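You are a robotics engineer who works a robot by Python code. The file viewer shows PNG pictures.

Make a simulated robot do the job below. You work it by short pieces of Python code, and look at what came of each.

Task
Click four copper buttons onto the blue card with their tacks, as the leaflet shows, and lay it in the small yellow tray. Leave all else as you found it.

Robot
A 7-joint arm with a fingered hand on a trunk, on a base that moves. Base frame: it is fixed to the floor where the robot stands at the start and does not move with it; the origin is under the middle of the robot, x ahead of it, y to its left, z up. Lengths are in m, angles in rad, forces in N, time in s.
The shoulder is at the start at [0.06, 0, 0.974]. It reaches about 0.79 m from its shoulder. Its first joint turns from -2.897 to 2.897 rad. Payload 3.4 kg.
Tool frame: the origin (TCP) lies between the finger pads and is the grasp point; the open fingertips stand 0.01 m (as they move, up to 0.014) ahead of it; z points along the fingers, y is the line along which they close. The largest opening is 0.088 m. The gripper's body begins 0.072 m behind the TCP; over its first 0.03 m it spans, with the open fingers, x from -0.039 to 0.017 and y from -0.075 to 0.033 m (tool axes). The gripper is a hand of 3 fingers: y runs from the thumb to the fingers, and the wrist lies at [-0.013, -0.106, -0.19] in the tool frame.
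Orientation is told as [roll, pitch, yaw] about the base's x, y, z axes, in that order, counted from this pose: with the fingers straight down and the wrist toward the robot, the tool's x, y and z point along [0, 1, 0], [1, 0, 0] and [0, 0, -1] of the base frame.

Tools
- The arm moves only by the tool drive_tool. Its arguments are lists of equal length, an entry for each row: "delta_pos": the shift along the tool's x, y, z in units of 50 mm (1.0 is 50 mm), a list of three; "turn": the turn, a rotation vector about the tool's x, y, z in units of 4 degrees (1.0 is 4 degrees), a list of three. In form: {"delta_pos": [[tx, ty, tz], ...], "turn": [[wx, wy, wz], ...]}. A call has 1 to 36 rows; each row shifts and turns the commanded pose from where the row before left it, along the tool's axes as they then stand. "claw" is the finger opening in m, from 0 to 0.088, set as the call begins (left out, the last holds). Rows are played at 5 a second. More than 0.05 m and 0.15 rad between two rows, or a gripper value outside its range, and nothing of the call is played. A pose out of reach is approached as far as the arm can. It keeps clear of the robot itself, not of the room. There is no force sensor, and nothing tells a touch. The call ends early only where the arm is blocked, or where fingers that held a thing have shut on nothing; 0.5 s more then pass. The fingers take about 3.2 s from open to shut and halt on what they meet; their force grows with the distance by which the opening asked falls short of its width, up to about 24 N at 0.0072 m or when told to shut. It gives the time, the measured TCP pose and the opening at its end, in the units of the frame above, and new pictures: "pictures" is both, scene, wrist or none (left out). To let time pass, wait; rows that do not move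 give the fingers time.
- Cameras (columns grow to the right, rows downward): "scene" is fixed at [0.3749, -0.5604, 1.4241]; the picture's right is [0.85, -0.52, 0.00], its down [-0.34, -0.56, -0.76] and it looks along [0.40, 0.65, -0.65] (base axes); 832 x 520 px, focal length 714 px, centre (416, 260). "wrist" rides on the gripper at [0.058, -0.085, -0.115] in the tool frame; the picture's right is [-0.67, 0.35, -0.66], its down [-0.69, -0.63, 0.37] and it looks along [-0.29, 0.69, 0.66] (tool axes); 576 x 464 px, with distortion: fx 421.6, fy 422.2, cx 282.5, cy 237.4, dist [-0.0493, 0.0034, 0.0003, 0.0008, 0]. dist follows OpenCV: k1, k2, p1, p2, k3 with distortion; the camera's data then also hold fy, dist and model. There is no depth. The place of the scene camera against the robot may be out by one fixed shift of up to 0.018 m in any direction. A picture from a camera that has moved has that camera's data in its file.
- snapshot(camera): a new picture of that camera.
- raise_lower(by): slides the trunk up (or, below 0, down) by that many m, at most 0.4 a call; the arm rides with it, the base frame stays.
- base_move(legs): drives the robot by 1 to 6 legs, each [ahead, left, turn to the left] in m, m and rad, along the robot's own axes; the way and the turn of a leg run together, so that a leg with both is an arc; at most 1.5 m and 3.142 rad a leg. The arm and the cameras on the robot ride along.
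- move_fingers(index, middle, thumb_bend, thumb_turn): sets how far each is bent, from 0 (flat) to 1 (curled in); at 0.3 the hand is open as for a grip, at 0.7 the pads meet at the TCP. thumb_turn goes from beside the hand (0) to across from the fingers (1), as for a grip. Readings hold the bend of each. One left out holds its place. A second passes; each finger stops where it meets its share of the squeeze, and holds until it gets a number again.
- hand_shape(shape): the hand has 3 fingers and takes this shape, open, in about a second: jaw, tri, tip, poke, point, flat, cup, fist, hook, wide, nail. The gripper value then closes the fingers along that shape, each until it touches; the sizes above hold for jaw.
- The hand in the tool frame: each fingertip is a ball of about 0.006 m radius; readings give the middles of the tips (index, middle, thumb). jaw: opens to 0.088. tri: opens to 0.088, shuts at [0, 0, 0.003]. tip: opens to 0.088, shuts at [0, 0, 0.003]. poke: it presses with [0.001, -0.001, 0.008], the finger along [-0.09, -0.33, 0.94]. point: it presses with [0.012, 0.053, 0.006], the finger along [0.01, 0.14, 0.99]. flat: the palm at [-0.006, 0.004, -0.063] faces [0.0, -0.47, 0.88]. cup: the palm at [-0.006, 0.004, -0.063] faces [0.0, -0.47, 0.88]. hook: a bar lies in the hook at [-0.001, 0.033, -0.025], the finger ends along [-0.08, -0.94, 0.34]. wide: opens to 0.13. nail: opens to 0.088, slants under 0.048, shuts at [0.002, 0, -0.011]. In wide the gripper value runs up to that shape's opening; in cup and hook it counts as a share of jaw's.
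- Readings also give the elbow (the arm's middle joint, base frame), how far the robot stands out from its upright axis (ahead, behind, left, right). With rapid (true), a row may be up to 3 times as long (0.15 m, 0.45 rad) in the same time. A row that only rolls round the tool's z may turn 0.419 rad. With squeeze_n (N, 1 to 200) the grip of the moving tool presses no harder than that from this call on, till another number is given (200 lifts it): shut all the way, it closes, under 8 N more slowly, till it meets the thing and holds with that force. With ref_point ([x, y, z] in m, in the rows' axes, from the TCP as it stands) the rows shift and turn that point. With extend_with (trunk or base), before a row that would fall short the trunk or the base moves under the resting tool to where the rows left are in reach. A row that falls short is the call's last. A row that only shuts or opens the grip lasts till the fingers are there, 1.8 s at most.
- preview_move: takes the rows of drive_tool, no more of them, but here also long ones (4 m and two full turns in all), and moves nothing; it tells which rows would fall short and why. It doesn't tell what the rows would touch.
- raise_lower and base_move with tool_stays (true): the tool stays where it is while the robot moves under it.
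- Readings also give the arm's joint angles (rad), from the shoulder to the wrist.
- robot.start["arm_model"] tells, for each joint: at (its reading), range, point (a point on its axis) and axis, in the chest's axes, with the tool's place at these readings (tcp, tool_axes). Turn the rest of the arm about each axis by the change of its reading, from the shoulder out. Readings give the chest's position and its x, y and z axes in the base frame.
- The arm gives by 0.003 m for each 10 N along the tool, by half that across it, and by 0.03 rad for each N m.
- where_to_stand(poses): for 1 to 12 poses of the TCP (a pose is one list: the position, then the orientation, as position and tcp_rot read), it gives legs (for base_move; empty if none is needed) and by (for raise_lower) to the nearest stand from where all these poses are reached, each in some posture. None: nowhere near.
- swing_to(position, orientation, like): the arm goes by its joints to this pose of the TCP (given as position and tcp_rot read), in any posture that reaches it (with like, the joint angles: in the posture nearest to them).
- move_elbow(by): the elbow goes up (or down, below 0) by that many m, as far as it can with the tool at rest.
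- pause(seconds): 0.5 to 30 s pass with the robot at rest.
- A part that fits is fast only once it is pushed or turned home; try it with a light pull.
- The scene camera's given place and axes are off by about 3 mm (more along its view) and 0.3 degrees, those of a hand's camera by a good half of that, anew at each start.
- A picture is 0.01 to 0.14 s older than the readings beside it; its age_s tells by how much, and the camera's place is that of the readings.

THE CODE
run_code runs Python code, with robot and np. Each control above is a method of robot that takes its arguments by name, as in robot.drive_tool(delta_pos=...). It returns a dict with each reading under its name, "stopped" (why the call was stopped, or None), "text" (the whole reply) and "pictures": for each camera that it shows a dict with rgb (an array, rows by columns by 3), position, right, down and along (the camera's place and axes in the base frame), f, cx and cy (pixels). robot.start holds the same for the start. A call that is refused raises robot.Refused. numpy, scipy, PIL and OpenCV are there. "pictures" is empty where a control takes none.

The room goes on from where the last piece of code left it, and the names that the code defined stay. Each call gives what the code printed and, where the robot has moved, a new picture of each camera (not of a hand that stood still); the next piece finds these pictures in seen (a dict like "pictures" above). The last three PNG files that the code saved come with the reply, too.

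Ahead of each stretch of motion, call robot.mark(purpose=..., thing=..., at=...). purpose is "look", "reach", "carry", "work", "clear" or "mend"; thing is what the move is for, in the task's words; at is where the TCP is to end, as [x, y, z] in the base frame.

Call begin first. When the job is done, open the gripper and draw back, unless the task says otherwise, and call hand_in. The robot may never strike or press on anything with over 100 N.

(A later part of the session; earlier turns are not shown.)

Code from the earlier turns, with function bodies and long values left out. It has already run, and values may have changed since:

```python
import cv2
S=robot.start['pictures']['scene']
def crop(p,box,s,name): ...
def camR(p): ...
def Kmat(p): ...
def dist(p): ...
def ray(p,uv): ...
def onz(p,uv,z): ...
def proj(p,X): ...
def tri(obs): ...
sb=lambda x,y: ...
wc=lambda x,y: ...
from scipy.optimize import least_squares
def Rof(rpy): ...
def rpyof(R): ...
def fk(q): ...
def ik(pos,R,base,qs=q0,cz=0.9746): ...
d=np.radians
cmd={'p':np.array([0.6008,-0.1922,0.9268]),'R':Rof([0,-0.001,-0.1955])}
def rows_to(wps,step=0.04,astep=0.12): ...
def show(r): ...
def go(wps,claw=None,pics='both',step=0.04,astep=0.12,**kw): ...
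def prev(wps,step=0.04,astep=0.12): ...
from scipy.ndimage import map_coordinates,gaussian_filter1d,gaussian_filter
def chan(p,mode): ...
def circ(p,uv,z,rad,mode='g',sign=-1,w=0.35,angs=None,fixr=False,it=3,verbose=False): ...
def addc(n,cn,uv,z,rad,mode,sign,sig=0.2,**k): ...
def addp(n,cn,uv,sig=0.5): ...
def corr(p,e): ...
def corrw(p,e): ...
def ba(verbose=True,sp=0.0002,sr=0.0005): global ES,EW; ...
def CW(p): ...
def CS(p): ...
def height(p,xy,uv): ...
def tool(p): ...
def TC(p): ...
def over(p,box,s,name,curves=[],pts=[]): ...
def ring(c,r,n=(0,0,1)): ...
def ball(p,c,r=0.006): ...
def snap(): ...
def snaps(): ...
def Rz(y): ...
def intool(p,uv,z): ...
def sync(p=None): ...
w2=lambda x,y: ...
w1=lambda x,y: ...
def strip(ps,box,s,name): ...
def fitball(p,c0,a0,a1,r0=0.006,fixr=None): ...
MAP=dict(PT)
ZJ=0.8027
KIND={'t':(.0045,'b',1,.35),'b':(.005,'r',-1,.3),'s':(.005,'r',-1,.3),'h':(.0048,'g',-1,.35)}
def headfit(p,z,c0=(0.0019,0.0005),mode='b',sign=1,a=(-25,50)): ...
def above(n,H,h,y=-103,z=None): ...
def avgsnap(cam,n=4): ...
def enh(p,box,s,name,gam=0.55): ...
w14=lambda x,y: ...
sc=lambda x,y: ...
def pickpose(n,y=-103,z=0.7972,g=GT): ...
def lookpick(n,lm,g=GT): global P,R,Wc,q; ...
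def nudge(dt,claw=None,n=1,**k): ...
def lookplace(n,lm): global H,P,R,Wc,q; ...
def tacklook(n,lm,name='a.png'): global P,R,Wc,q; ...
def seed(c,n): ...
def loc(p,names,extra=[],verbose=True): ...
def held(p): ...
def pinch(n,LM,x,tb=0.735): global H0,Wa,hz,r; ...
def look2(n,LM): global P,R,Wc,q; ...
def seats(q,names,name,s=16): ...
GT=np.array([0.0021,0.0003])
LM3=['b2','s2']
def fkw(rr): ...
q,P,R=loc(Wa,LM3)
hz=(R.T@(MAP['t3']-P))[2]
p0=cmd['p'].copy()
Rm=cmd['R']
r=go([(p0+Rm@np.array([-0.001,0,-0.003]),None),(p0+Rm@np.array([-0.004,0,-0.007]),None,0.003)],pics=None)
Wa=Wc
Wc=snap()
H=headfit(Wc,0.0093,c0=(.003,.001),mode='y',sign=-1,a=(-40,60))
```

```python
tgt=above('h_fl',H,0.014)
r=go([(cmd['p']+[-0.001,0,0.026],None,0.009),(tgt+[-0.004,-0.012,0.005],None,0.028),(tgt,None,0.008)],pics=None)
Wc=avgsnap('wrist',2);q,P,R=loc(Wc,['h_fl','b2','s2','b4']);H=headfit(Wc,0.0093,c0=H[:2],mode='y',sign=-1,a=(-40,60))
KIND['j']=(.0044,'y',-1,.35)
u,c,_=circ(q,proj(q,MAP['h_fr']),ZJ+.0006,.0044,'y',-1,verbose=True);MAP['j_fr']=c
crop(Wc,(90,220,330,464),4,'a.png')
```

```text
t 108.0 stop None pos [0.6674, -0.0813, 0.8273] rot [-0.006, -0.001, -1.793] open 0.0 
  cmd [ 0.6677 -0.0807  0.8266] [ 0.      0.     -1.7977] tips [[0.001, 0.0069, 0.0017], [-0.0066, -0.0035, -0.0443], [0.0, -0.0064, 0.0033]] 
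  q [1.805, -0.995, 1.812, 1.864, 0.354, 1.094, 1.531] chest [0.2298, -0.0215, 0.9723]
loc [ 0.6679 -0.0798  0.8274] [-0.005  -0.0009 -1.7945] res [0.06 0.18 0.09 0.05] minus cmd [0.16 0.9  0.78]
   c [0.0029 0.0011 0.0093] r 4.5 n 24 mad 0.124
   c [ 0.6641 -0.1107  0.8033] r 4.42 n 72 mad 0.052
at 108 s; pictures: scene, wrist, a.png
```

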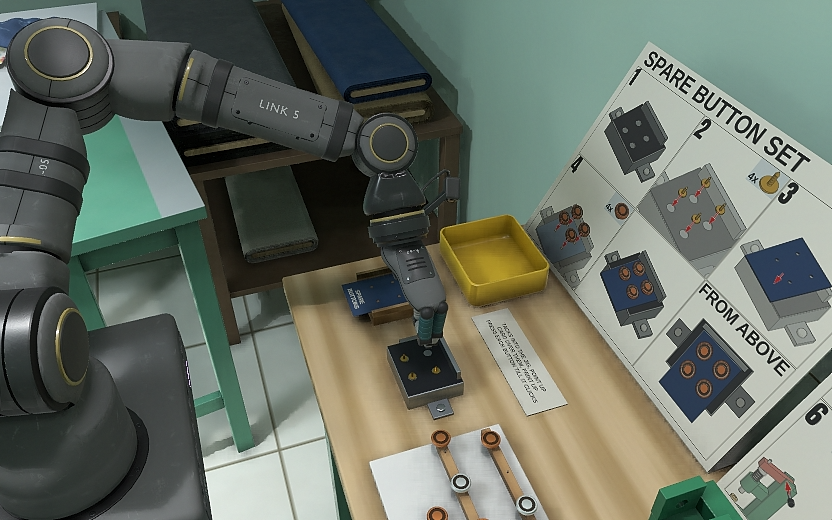

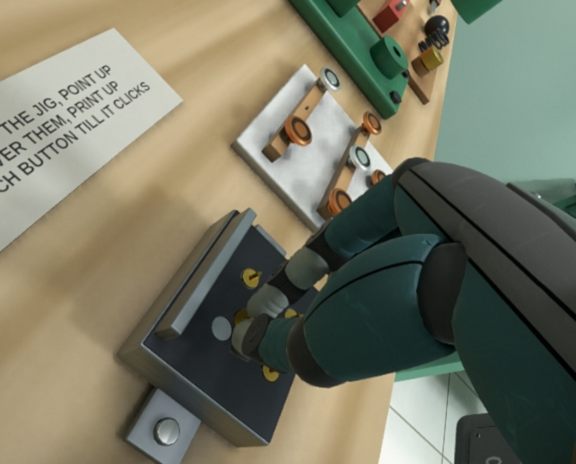

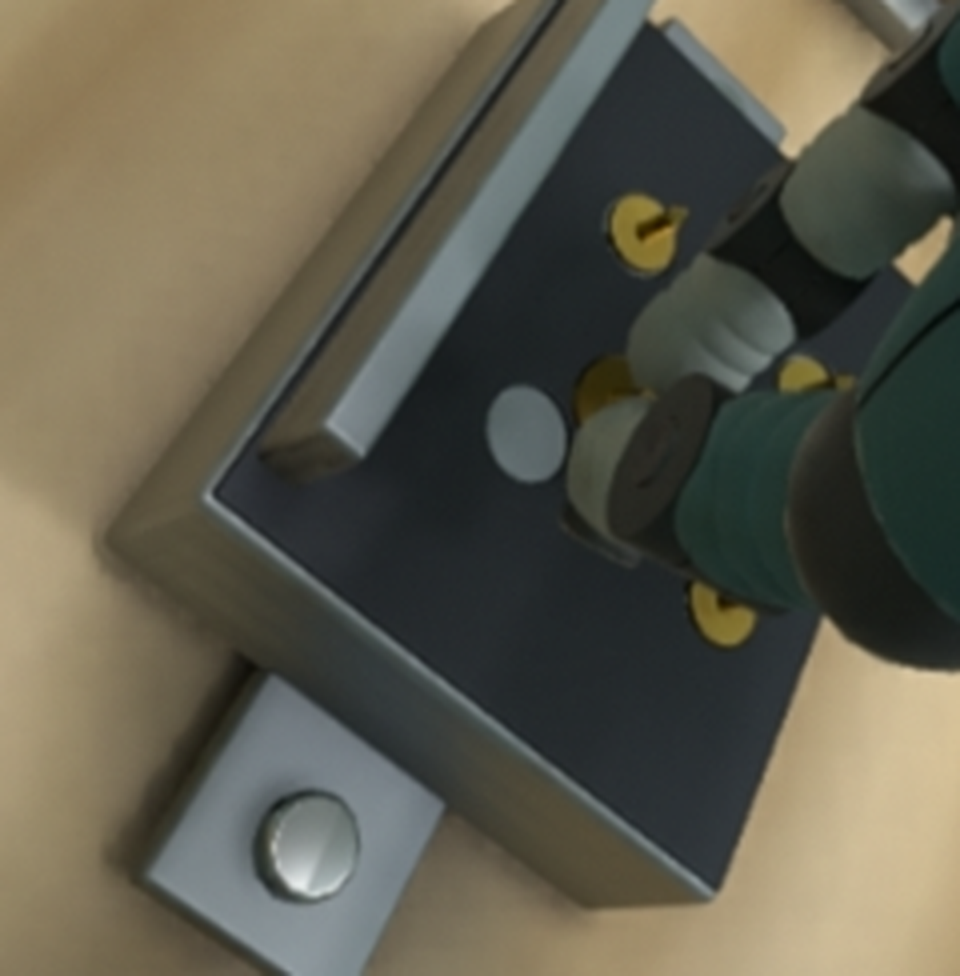

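```python
def track(qref,Xs,p,win=15):
    Xs=np.array(Xs);a=proj(qref,Xs).reshape(-1,1,2).astype(np.float32);b=proj(CW(p),Xs).reshape(-1,1,2).astype(np.float32)
    def g(x):
        I=np.log(chan(x,'g')+12);I=I-gaussian_filter(I,6);return np.clip(128+110*I,0,255).astype(np.uint8)
    b2,st,er=cv2.calcOpticalFlowPyrLK(g(qref),g(p),a,b.copy(),winSize=(win,win),maxLevel=1,flags=cv2.OPTFLOW_USE_INITIAL_FLOW,criteria=(3,50,.003))
    return [(X,u[0].astype(float)) for X,u,s_,u0 in zip(Xs,b2,st,b) if s_ and np.linalg.norm(u-u0)<7]
qref=q;f4=lambda a,b:(90+a/4-.5,220+b/4-.5)
XS=[onz(q,f4(215,497),.8026),onz(q,f4(710,895),.8026),onz(q,f4(328,427),.8127),onz(q,f4(143,880),.785),onz(q,f4(445,805),.785)]
tgt=cmd['p']+(above('h_fl',H,0.0012)-P)
r=go([(tgt+[0,0,.003],None,0.004),(tgt,None,0.0015)],pics=None)
def lookplace(n,lm,a=(-40,60)):
    global q,P,R,Wc,H
    Wc=avgsnap('wrist',3);q,P,R=loc(Wc,lm,track(qref,XS,Wc));x=R.T@(MAP[n]-P);print('seat in tool',x)
    H=headfit(Wc,H[2],c0=H[:2],mode='y',sign=-1,a=a);print('seat-head',((x-H)*1e3).round(2))
    t=TC(Wc);t['rgb']=(255*(Wc['rgb']/255.)**.55).astype(np.uint8)
    over(t,(218,296,268,346),18,'a.png',[ring(x,.0048),ring(H,.0045)],[]);return x
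x=lookplace('h_fl',['j_fr','b2','s2'])
```

```text
t 109.5 stop None pos [0.6681, -0.0835, 0.8139] rot [-0.006, -0.003, -1.793] open 0.0 
  cmd [ 0.6676 -0.0819  0.813 ] [ 0.      0.     -1.7977] tips [[0.001, 0.0069, 0.0017], [-0.0066, -0.0035, -0.0443], [0.0, -0.0064, 0.0033]] 
  q [1.822, -1.014, 1.84, 1.868, 0.372, 1.068, 1.536] chest [0.2298, -0.0215, 0.9723]
loc [ 0.6682 -0.0818  0.8148] [-0.0056 -0.0017 -1.7948] res [0.4  0.25 0.08 0.11 0.21 0.13 0.28 0.28] minus cmd [0.64 0.07 1.78]
seat in tool [0.0023 0.0004 0.012 ]
   c [0.0028 0.0013 0.0093] r 4.5 n 24 mad 0.067
seat-head [-0.57 -0.9   2.72]
at 109 s; pictures: scene, wrist, a.png
```

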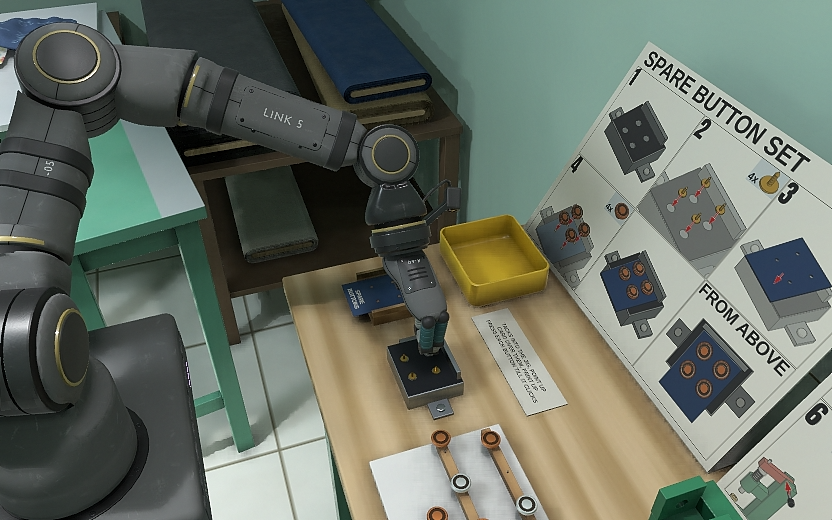

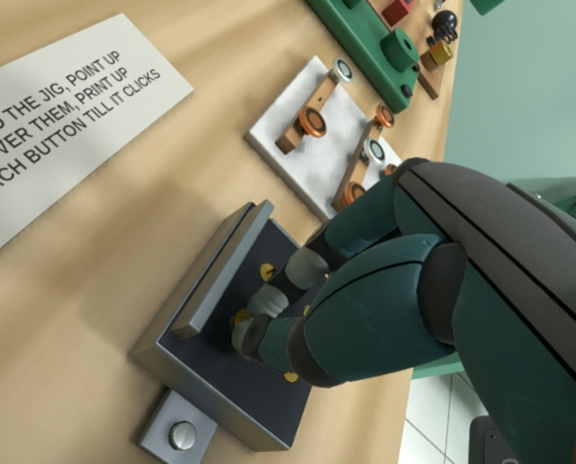

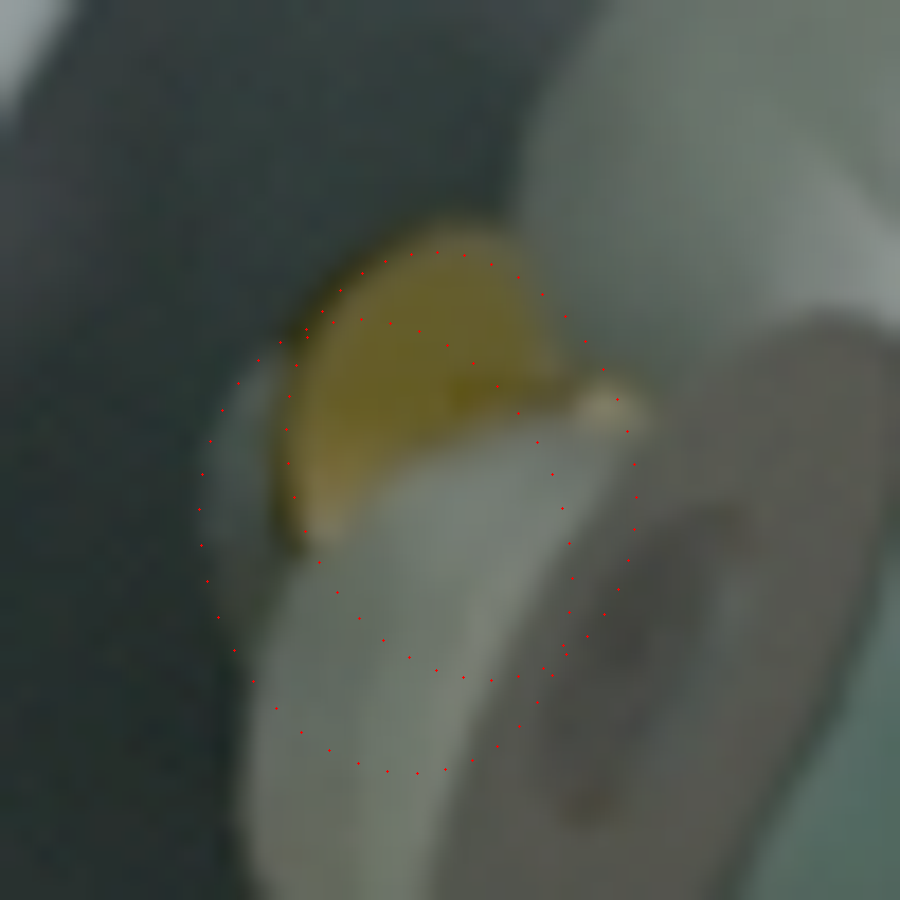

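```python
def tackpose(p,tipuv,z0,c0=(243.5,320.5),a0=150,a1=285):
    t=TC(p);I=chan(p,'r');E=[]
    for a in np.radians(np.linspace(a0,a1,28)):
        rs=np.linspace(7,15,81);qq=np.array(c0)+rs[:,None]*[np.cos(a),np.sin(a)]
        v=map_coordinates(I,[qq[:,1],qq[:,0]],order=1);E.append(qq[gaussian_filter1d(v,5,order=1,mode='nearest').argmin()])
    rs=[ray(t,u) for u in E]
    def f(v):
        c=v[:3];n=np.array([v[3],v[4],-1]);n/=np.linalg.norm(n)
        e=[np.linalg.norm(o+dd*((c-o)@n)/(dd@n)-c)-.00445 for o,dd in rs]
        return np.r_[np.array(e)/1e-4,(proj(t,c+n*.008)-tipuv)/.6,(c[2]-z0)/2e-4]
    s=least_squares(f,[.003,.0015,z0,0,0],x_scale=[1e-3]*3+[.1]*2,loss='soft_l1');v=s.x;n=np.array([v[3],v[4],-1]);n/=np.linalg.norm(n)
    print('top',v[:3],'axis',n,'bottom',v[:3]-n*.0013,np.abs(s.fun).mean())
    t['rgb']=(255*(p['rgb']/255.)**.55).astype(np.uint8);over(t,(218,296,268,346),18,'a.png',[ring(v[:3],.00445,n),ring(v[:3],.0011,n)],[v[:3]+n*.008]);return v[:3],n
c,n=tackpose(Wc,(218+650/18-.5,296+412/18-.5),.0089)
```

```text
top [0.0027 0.0018 0.0089] axis [ 0.0847 -0.2566 -0.9628] bottom [0.0026 0.0021 0.0102] 0.5255474644437149
at 109 s; pictures: a.png
```

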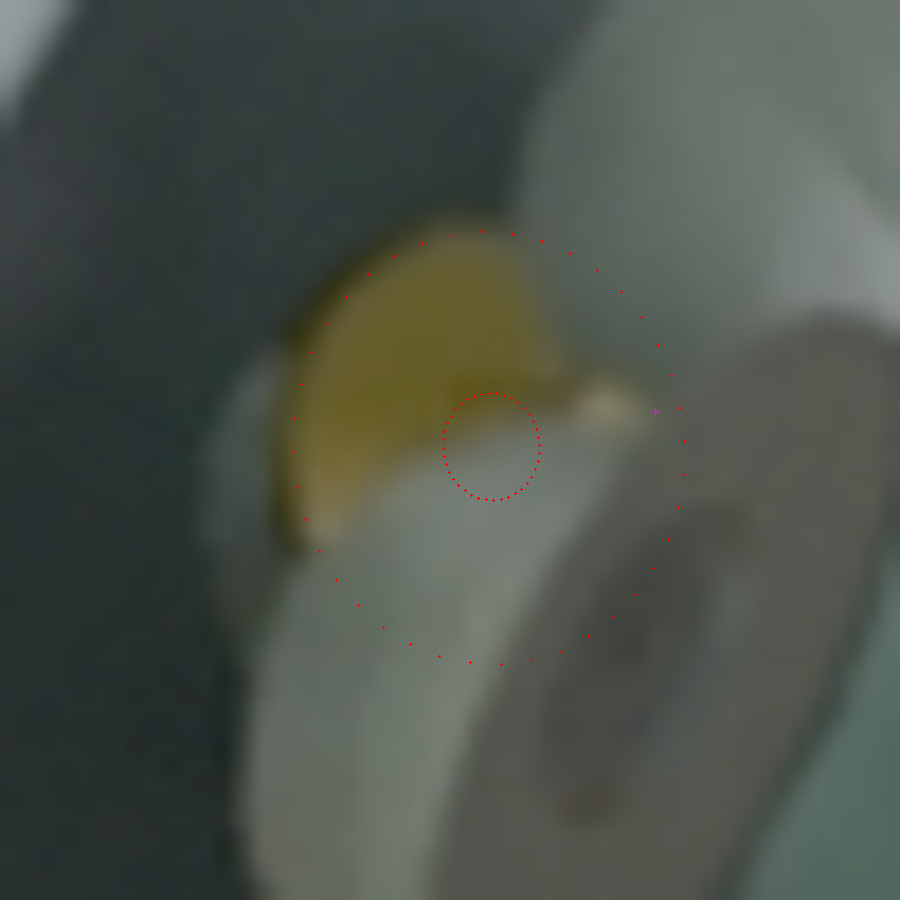

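```python
p0=cmd['p'].copy();Rm=cmd['R']
r=go([(p0+Rm@np.array([-0.0004,-0.0016,0]),None),(p0+Rm@np.array([-0.0004,-0.0016,0.0004]),None)],pics=None)
x=lookplace('h_fl',['j_fr','b2','s2'])
```

```text
t 110.0 stop None pos [0.6687, -0.0833, 0.8148] rot [-0.006, -0.001, -1.793] open 0.0 
  cmd [ 0.6676 -0.0802  0.8126] [ 0.      0.     -1.7977] tips [[0.001, 0.0069, 0.0017], [-0.0066, -0.0035, -0.0443], [0.0, -0.0064, 0.0033]] 
  q [1.82, -1.016, 1.841, 1.868, 0.374, 1.068, 1.538] chest [0.2298, -0.0215, 0.9723]
loc [ 0.6683 -0.0809  0.8141] [-0.0046 -0.0011 -1.7947] res [0.35 0.14 0.16 0.12 0.14 0.21 0.22 0.25] minus cmd [ 0.7  -0.69  1.44]
seat in tool [0.0024 0.0012 0.0113]
   c [0.0029 0.0011 0.0093] r 4.5 n 24 mad 0.079
seat-head [-0.42  0.14  1.98]
at 110 s; pictures: scene, wrist, a.png
```

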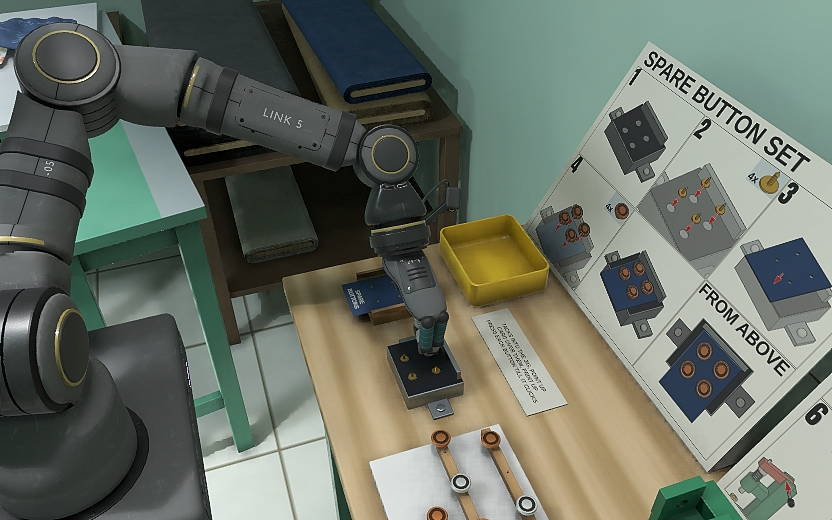

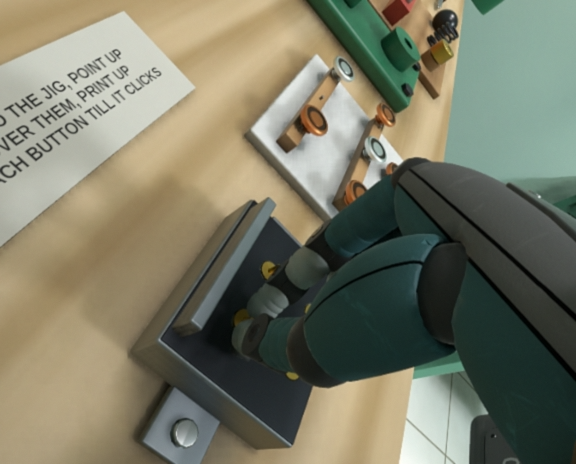

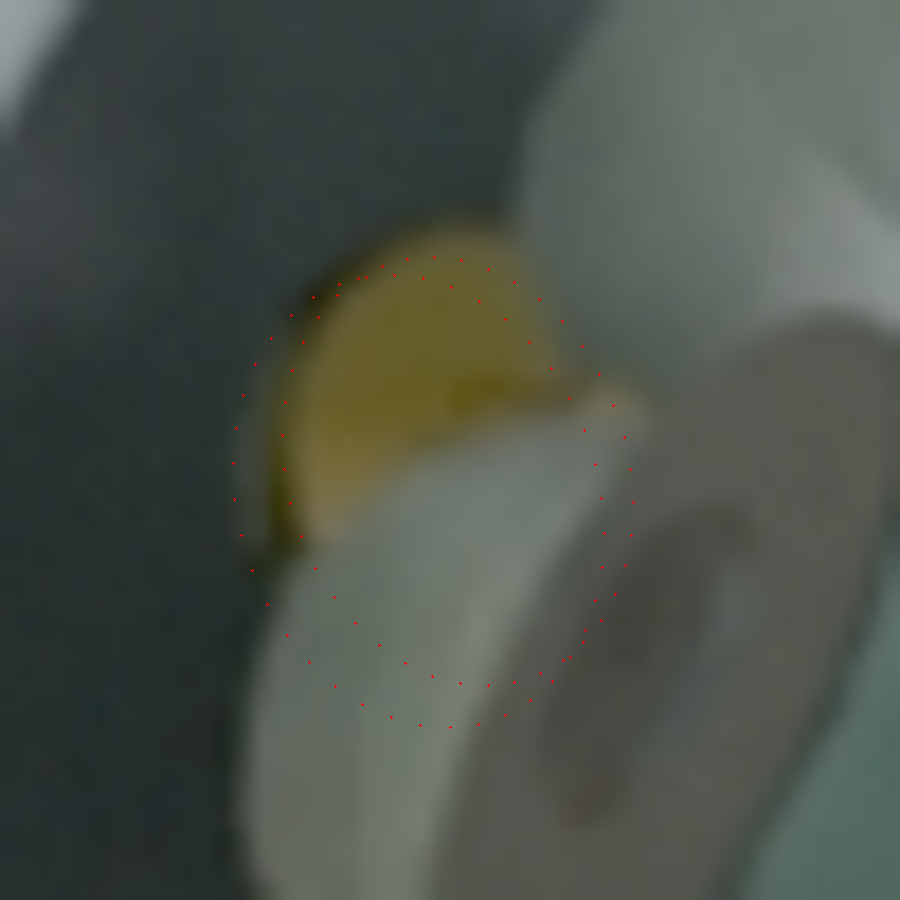

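```python
r=nudge([-0.0003,-0.0007,0.0004],n=2)
x=lookplace('h_fl',['j_fr','b2','s2'])
```

```text
t 110.6 stop None pos [0.6687, -0.0828, 0.8145] rot [-0.006, -0.003, -1.793] open 0.0 
  cmd [ 0.6674 -0.0795  0.8122] [ 0.      0.     -1.7977] tips [[0.001, 0.0069, 0.0017], [-0.0066, -0.0035, -0.0443], [0.0, -0.0064, 0.0033]] 
  q [1.819, -1.016, 1.841, 1.869, 0.374, 1.068, 1.538] chest [0.2298, -0.0215, 0.9724]
skip j_fr 0.003821658025644366
loc [ 0.668  -0.0803  0.8134] [-0.0029 -0.0008 -1.7943] res [0.26 0.13 0.06 0.13 0.25 0.39 0.14] minus cmd [ 0.55 -0.79  1.21]
seat in tool [0.0028 0.0018 0.0107]
   c [0.0029 0.0013 0.0093] r 4.5 n 24 mad 0.109
seat-head [-0.08  0.56  1.36]
at 111 s; pictures: scene, wrist, a.png
```

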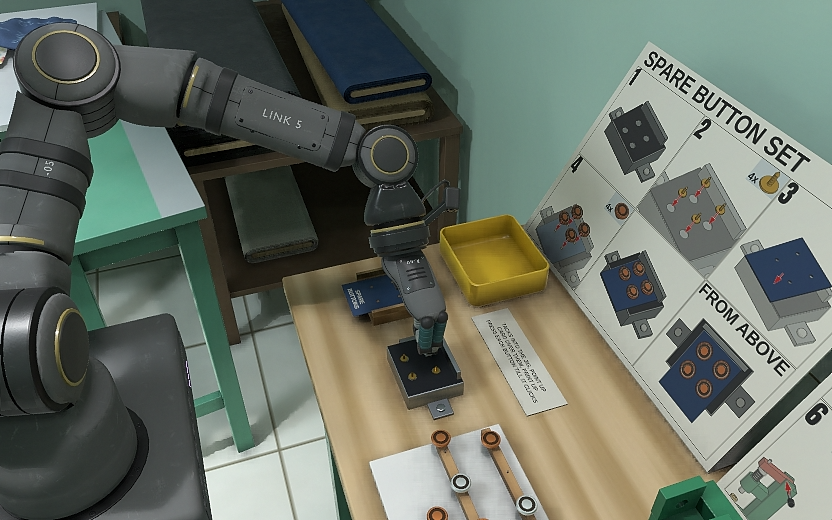

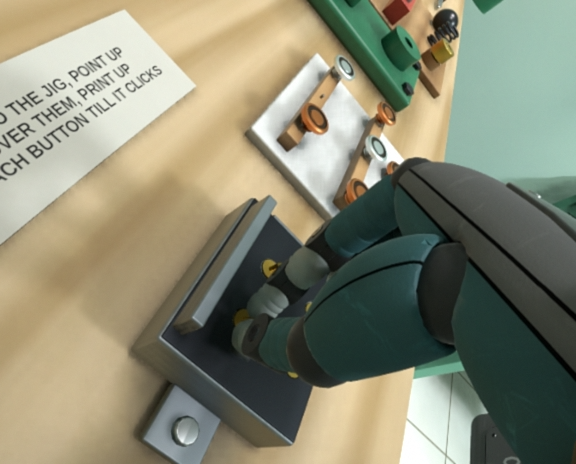

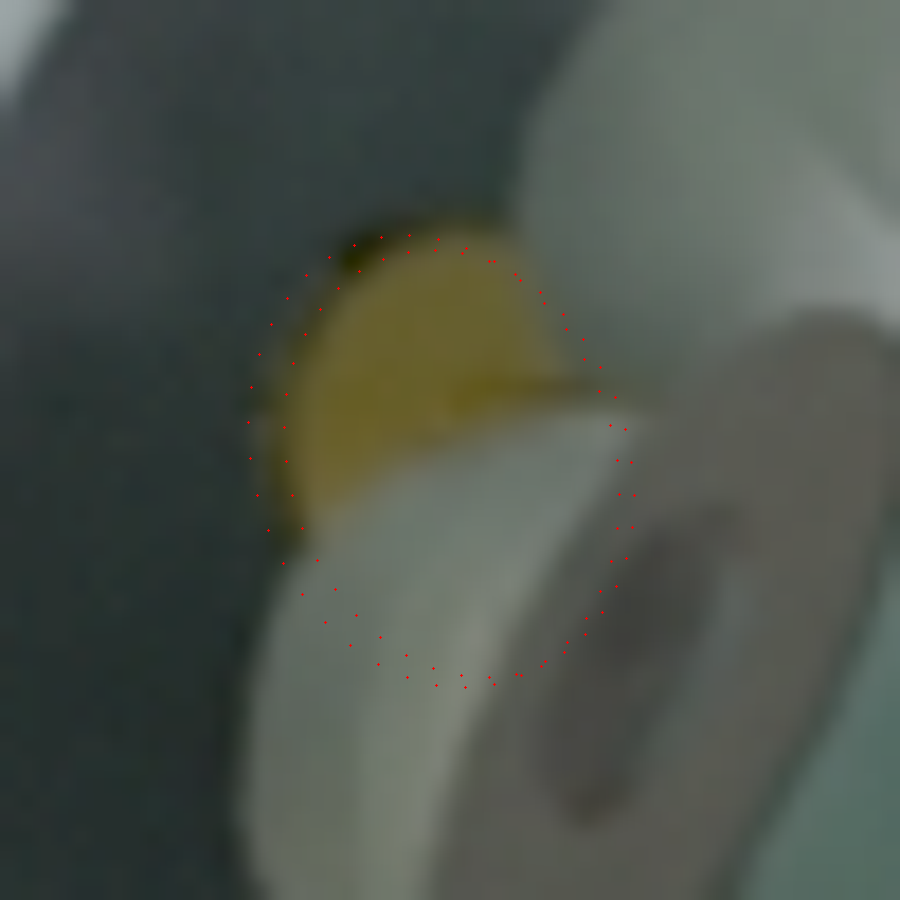

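```python
r=nudge([0,0,0],claw=0.011)
Wc=avgsnap('wrist',3);q,P,R=loc(Wc,['b2','s2'],track(qref,XS,Wc));seats(q,['h_fl'],'a.png',20)
```

```text
t 111.7 stop None pos [0.669, -0.0823, 0.8144] rot [-0.006, -0.001, -1.793] open 0.0138 
  cmd [ 0.6674 -0.0795  0.8122] [ 0.      0.     -1.7977] tips [[0.0006, 0.0129, 0.0033], [-0.0075, -0.003, -0.0405], [-0.0001, -0.0141, 0.0024]] 
  q [1.82, -1.018, 1.841, 1.868, 0.375, 1.07, 1.539] chest [0.2297, -0.0215, 0.9723]
loc [ 0.6682 -0.0798  0.8133] [-0.0038 -0.0011 -1.7944] res [0.26 0.11 0.15 0.17 0.39 0.44 0.07] minus cmd [ 0.8  -0.34  1.08]
at 112 s; pictures: scene, wrist, t.png, a.png
```

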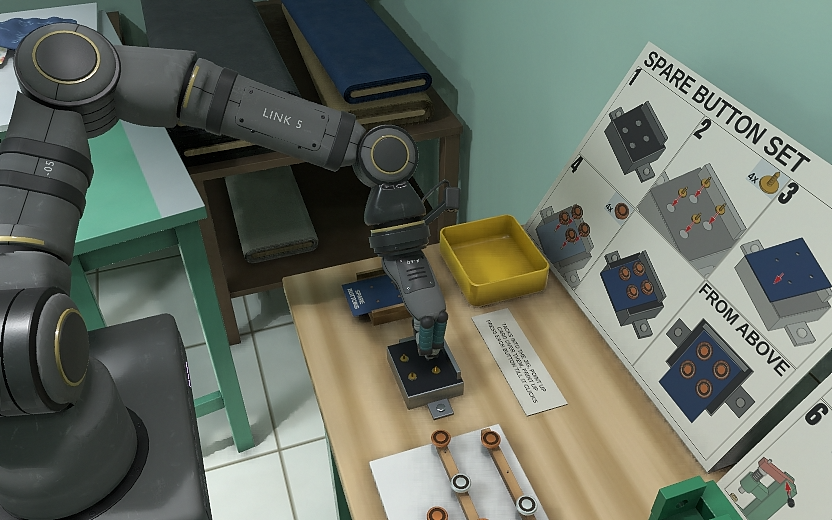

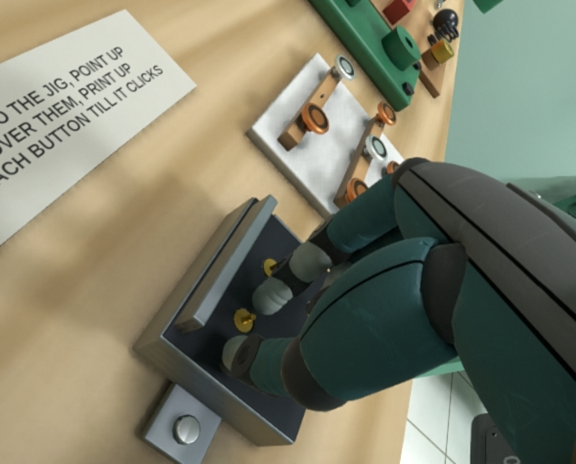

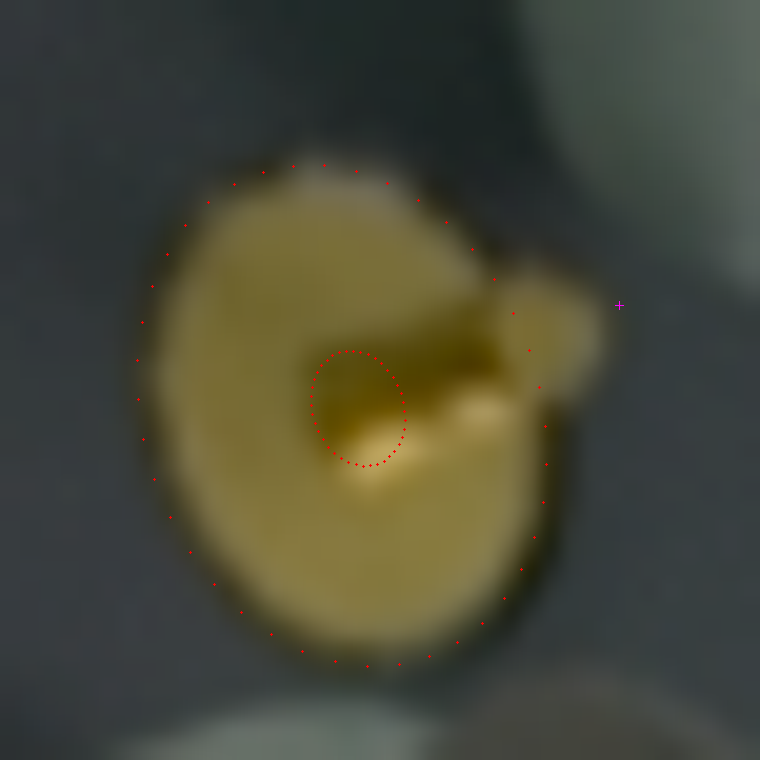

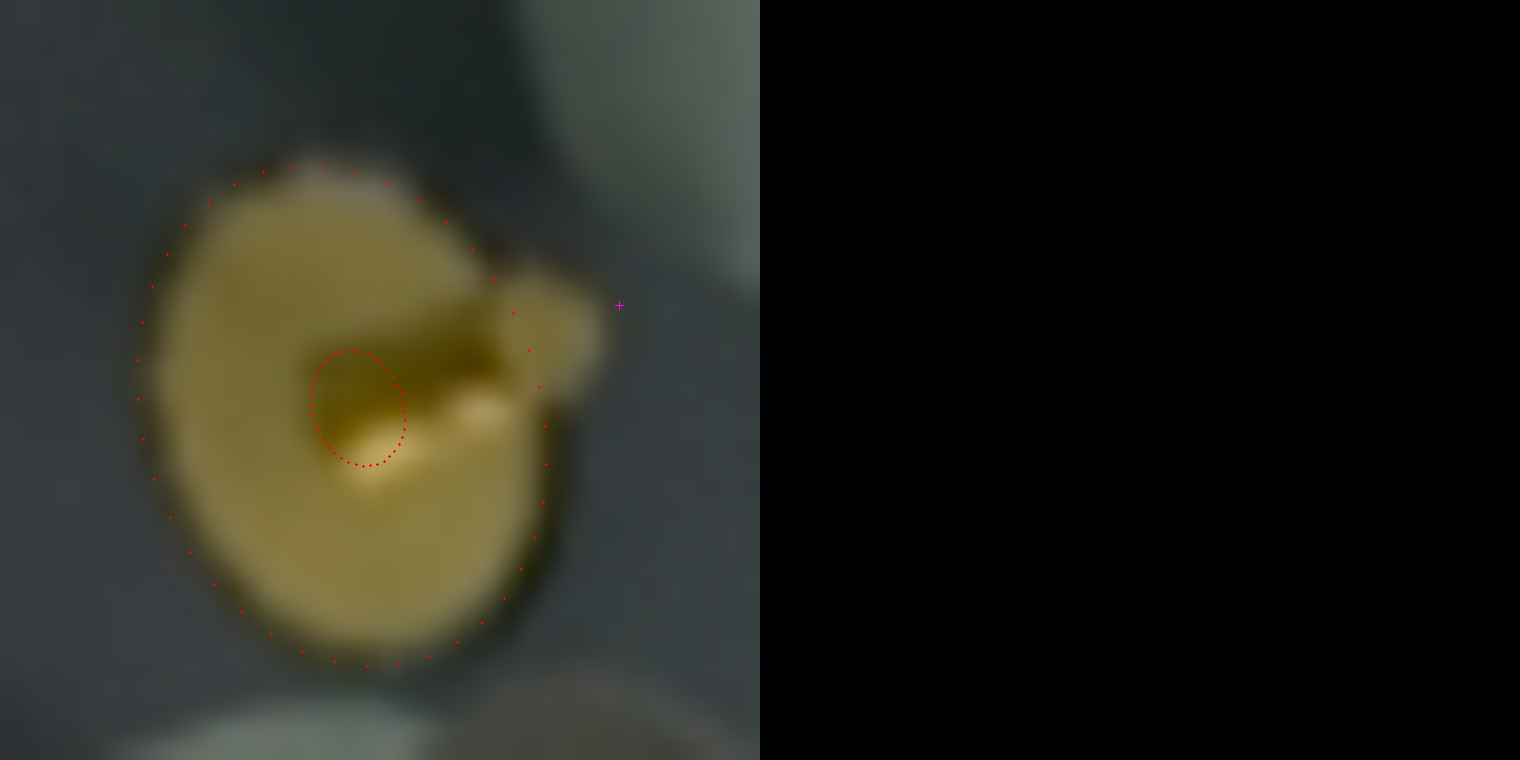

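```python
p0=cmd['p'].copy()
robot.mark(purpose='reach',thing='blue card',at=[0.645,0.047,0.80])
r=go([(p0+[0,0,0.004],None,0.004),(p0+[0,0,0.015],None,0.006),((0.636,-0.082,0.845),None,0.02)],pics=None)
WJ=avgsnap('wrist',4);q,P,R=loc(WJ,['j_fr','b1','b2','s1','s2'],track(qref,XS[:2],WJ));qJ=q
seats(q,['h_fl','h_fr','h_nl','h_nr'],'a.png')
```

```text
t 112.8 stop stopped in row 4: the held thing left the tool; the commanded pose is now the measured one pos [0.6647, -0.082, 0.8296] rot [-0.006, -0.001, -1.793] open 0.0098 
  cmd [ 0.636 -0.082  0.845] [ 0.      0.     -1.7977] tips [[-0.0002, 0.0111, 0.0023], [-0.0075, -0.003, -0.0405], [-0.0003, -0.0115, 0.0033]] 
  q [1.801, -0.976, 1.813, 1.873, 0.335, 1.091, 1.539] chest [0.2297, -0.0215, 0.972]
loc [ 0.6663 -0.0806  0.829 ] [-0.0048  0.0005 -1.7945] res [0.06 0.19 0.2  0.04 0.12 0.03 0.06] minus cmd [ 30.31   1.43 -16.  ]
at 113 s; pictures: scene, wrist, t.png, a.png
```

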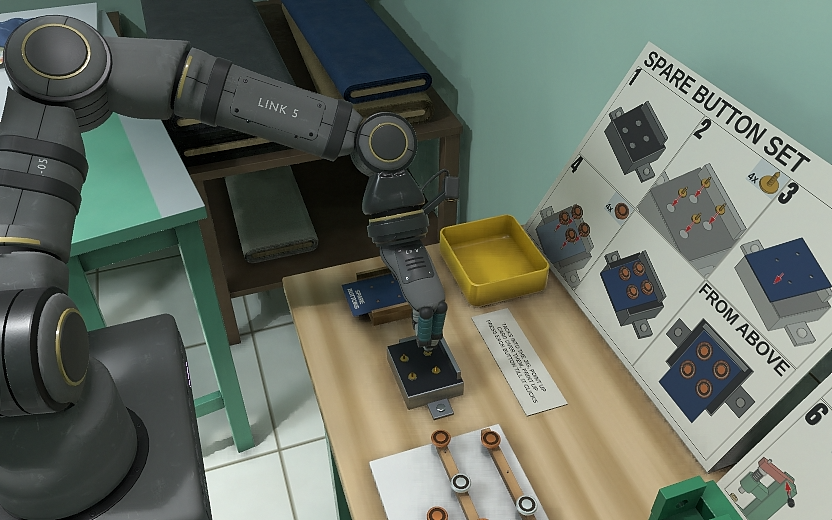

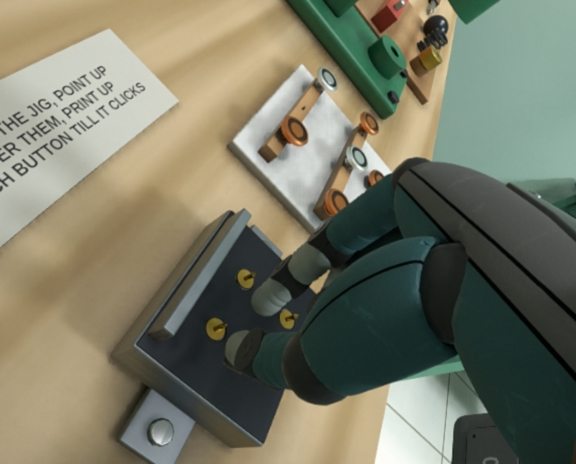

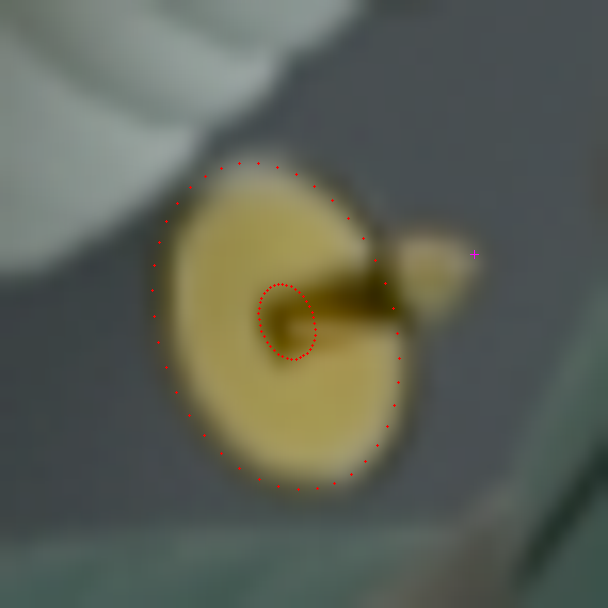

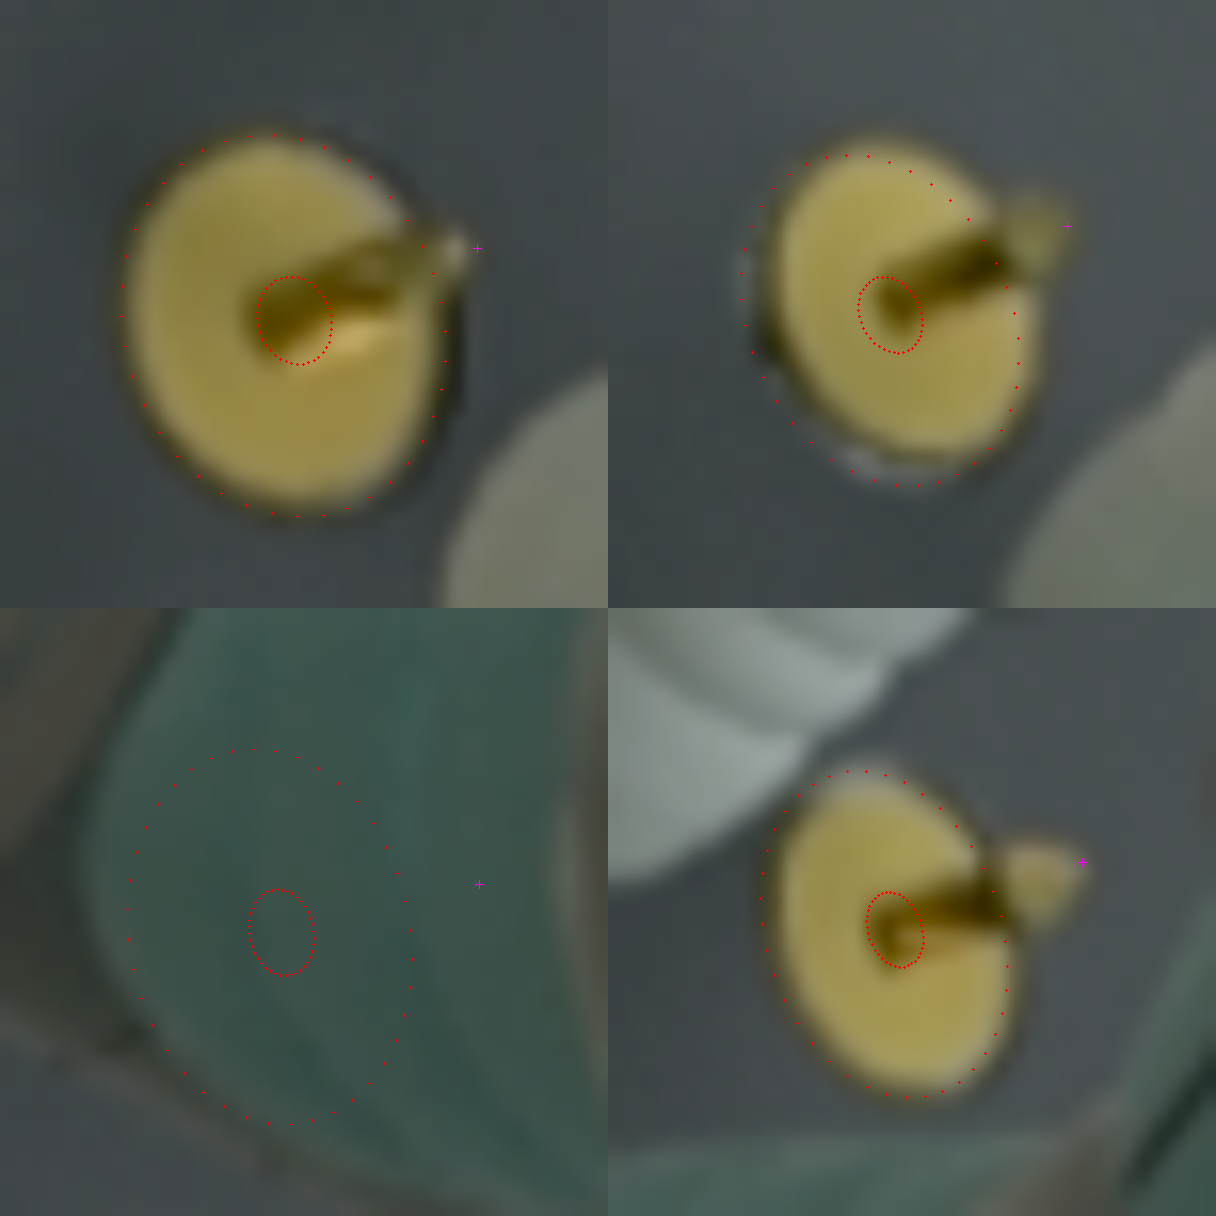

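```python
cmd['p']=P.copy();cmd['R']=Rof([-0.002,0,-1.796])
r=go([((0.636,-0.075,0.845),-103,0.02)],pics=None,claw=0.02)
WJ=avgsnap('wrist',4);q,P,R=loc(WJ,['j_fr','b1','b2','s1','s2'],track(qref,XS[:2],WJ));qJ=q
for n in ['nl','nr','fl','fr']:
    u,c,_=circ(q,proj(q,MAP['h_'+n]),ZJ+.0006,.0044,'y',-1);print(n,((c-MAP['h_'+n])*1e3).round(2));MAP['j_'+n]=c
wps=[((0.640,0.047,0.835),-103,0.03)];prev(wps)
r=go(wps,claw=0.078,pics=None)
WK=avgsnap('wrist',3);crop(WK,(60,220,330,464),4.5,'a.png')
```

```text
t 113.8 stop None pos [0.6363, -0.0766, 0.846] rot [-0.004, -0.001, -1.793] open 0.0193 
  cmd [ 0.636 -0.075  0.845] [ 0.      0.     -1.7977] tips [[-0.0002, 0.0154, 0.0032], [-0.0076, -0.0027, -0.0386], [0.0002, -0.0166, 0.0028]] 
  q [1.656, -0.92, 1.716, 1.995, 0.302, 1.093, 1.539] chest [0.2297, -0.0215, 0.972]
loc [ 0.6358 -0.0754  0.8454] [-0.0025 -0.0005 -1.794 ] res [0.3  0.15 0.25 0.07 0.1  0.08 0.3 ] minus cmd [-0.16 -0.38  0.39]
nl [-0.29  0.28  0.53]
nr [0.17 0.19 0.52]
fl [0.55 0.21 0.54]
fr [-0.14 -0.54  0.54]
5 every row is in reach
fingertips at the last pose, as now bent (base frame): [[0.635, 0.03, 0.832], [0.633, 0.05, 0.874], [0.643, 0.062, 0.832]]
t 115.3 stop None pos [0.6378, 0.0441, 0.8349] rot [-0.004, -0.003, -1.796] open 0.0798 
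  cmd [0.64  0.047 0.835] [ 0.      0.     -1.7977] tips [[0.0008, 0.0422, 0.0048], [-0.0076, -0.0027, -0.0386], [0.0001, -0.0459, 0.0025]] 
  q [1.501, -1.018, 1.794, 1.808, 0.387, 1.332, 1.766] chest [0.2296, -0.0213, 0.972]
at 115 s; pictures: scene, wrist, a.png
```

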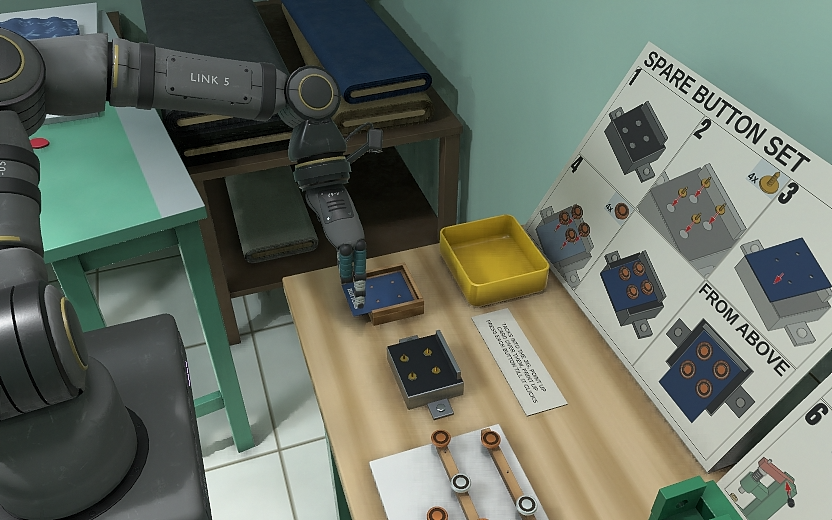

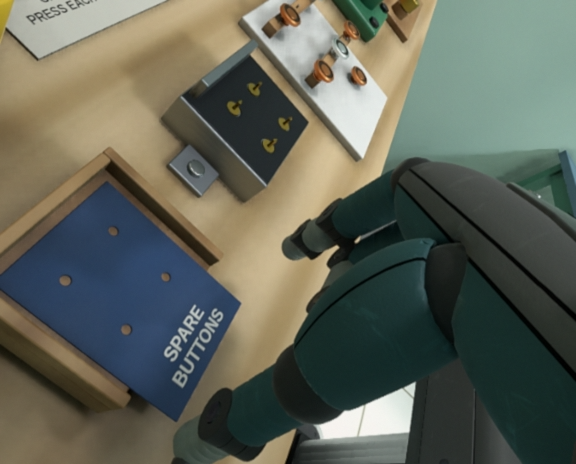

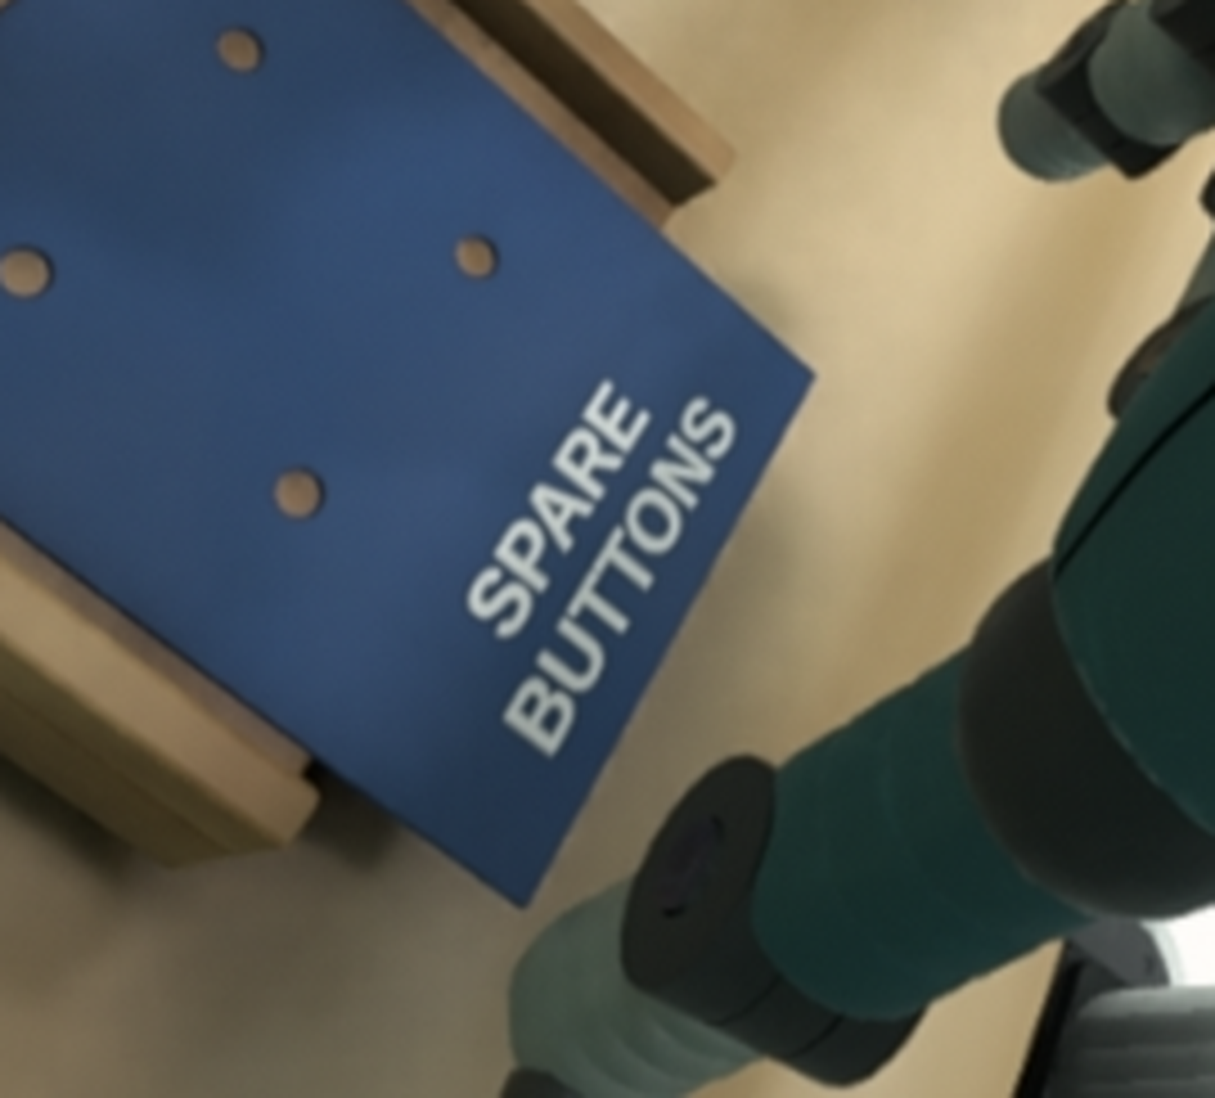

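```python
KIND['c']=(.0017,'r',-1,.6)
q,P,R=loc(WK,['j_fr','j_fl','j_nl','j_nr','b1','b2','ch_nl','ch_fl','ch_nr','ch_fr'])
CH=['nl','fl','nr','fr'];HC={}
for n in CH:
    u,c,rad=circ(q,proj(q,MAP['ch_'+n]),.7971,.0017,'r',-1,w=.6,verbose=True);HC[n]=c
    us,_,_=circ(CS(S),proj(CS(S),c),.7971,.0017,'r',-1,w=.6);print('   tri',tri([(q,u),(CS(S),us)]))
C0=np.mean(list(HC.values()),0);ax=(HC['fl']+HC['fr']-HC['nl']-HC['nr'])/2;ay=(HC['nl']+HC['fl']-HC['nr']-HC['fr'])/2
print(C0,np.linalg.norm(ax),np.linalg.norm(ay),np.degrees(np.arctan2(ax[1],ax[0])),np.degrees(np.arctan2(ay[1],ay[0]))-90)
ax/=np.linalg.norm(ax);ay=np.cross([0,0,1],ax)
k=lambda a,b:(60+a/4.5-.5,220+b/4.5-.5)
cf=lambda X:np.round([(X-C0)@ax*1e3,(X-C0)@ay*1e3],1)
print('nr',cf(onz(q,k(817,375),.7971)),'nl',cf(onz(q,k(526,906),.7971)),'fr',cf(onz(q,(107.5,181.5),.7971)))
print('holder floor',cf(onz(q,k(662,232),.7963)),cf(onz(q,k(675,207),.7963)),cf(onz(q,k(313,758),.7963)),'wall top',cf(onz(q,k(717,183),.803)),cf(onz(q,k(320,797),.803)))
J0=np.mean([MAP['j_'+n] for n in CH],0);jx=(MAP['h_fl']+MAP['h_fr']-MAP['h_nl']-MAP['h_nr']);jx/=np.linalg.norm(jx)
print('jig',J0,np.degrees(np.arctan2(jx[1],jx[0])),'near edge',(XS[1]-J0)@jx,(np.array([0.6185,-0.1263,0.8019])-J0)@jx,'fence',(onz(qref,f4(360,460),.8127)-J0)@jx)
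```

```text
loc [0.6377 0.046  0.8352] [-0.0041 -0.0034 -1.7944] res [0.19 0.29 0.27 0.17 0.1  0.27 0.13 0.59 0.54 0.12] minus cmd [-2.26 -1.03  0.22]
   c [0.6715 0.0557 0.7971] r 1.8 n 72 mad 0.002
   tri (array([0.6715, 0.0555, 0.7969]), [0.0001, 0.0001])
   c [0.6989 0.0497 0.7971] r 1.81 n 72 mad 0.035
   tri (array([0.6989, 0.0497, 0.7971]), [0.0, 0.0])
   c [0.6655 0.0282 0.7971] r 1.75 n 72 mad 0.037
   tri (array([0.6655, 0.0282, 0.797 ]), [0.0, 0.0])
   c [0.693  0.0223 0.7971] r 1.78 n 72 mad 0.034
   tri (array([0.693 , 0.0223, 0.7971]), [0.0, 0.0])
[0.6822 0.039  0.7971] 0.02807654300688336 0.028081114248169115 -12.214457134006139 -12.13787449711856
nr [-50.1 -30.3] nl [-50.   29.5] fr [ 29.4 -30.1]
holder floor [-27.9 -31.1] [-27.6 -34.5] [-27.9  29.9] wall top [-27.9 -35.2] [-28.2  34. ]
jig [ 0.6536 -0.0934  0.8033] -12.248899009462106 near edge -0.02667874427866069 -0.027359874780800243 fence 0.03045107741519469
at 115 s; pictures: none, as the robot has not moved
```

```python
for n in CH:MAP['ch_'+n]=HC[n]
qK=q;off=P-cmd['p']
tgt=C0-ax*0.0404+ay*0.0007;tgt[2]=0.8007
robot.mark(purpose='reach',thing='blue card',at=tgt.tolist())
r=robot.hand_shape(shape='jaw');show(r)
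r=go([(tgt-off+[0,0,0.017],Rof([0.003,0.003,d(-102.4)]),0.008)],claw=0.07,squeeze_n=7,pics=None)
LMC=['j_fr','j_fl','j_nl','j_nr','ch_nl','ch_fl','ch_nr','ch_fr']
def cardlook():
    global Wc,q,P,R
    Wc=avgsnap('wrist',2);q,P,R=loc(Wc,LMC);fw=P+(np.array(r['fingertips'])+[.0005,.0007,.0012])@R.T
    print('tips on card',[(cf(x),round((x[2]-.7967)*1e3,1)) for x in fw])
    over(q,(110,190,370,464),4,'a.png',[ball(q,x,rr) for x,rr in zip(fw,(.0057,.0057,.00635))]);return fw
fw=cardlook()
```

```text
t 116.2 stop None pos [0.638, 0.044, 0.8349] rot [-0.005, -0.003, -1.795] open 0.0814 
  cmd [0.64  0.047 0.835] [ 0.      0.     -1.7977] tips [[0.0047, 0.0468, 0.0028], [-0.0088, 0.0455, 0.0038], [-0.0006, -0.0501, 0.0011]] 
  q [1.503, -1.016, 1.794, 1.808, 0.387, 1.33, 1.765] chest [0.2296, -0.0213, 0.972]
t 117.8 stop None pos [0.6433, 0.0476, 0.8167] rot [-0.004, 0.005, -1.785] open 0.0703 
  cmd [0.6452 0.0492 0.8175] [ 0.003   0.003  -1.7872] tips [[0.0048, 0.0421, 0.0033], [-0.0091, 0.041, 0.003], [0.0006, -0.0411, 0.0028]] 
  q [1.532, -1.045, 1.836, 1.796, 0.419, 1.297, 1.77] chest [0.2297, -0.0213, 0.972]
loc [0.6438 0.049  0.8175] [-0.0031  0.0065 -1.7857] res [0.21 0.39 0.5  0.12 0.12 0.14 0.17 0.06] minus cmd [-1.38 -0.2  -0.02]
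tips on card [(array([-34.5, -41.1]), np.float64(16.0)), (array([-48.4, -40. ]), np.float64(16.3)), (array([-38.6,  42.1]), np.float64(17.0))]
at 118 s; pictures: scene, wrist, a.png
```

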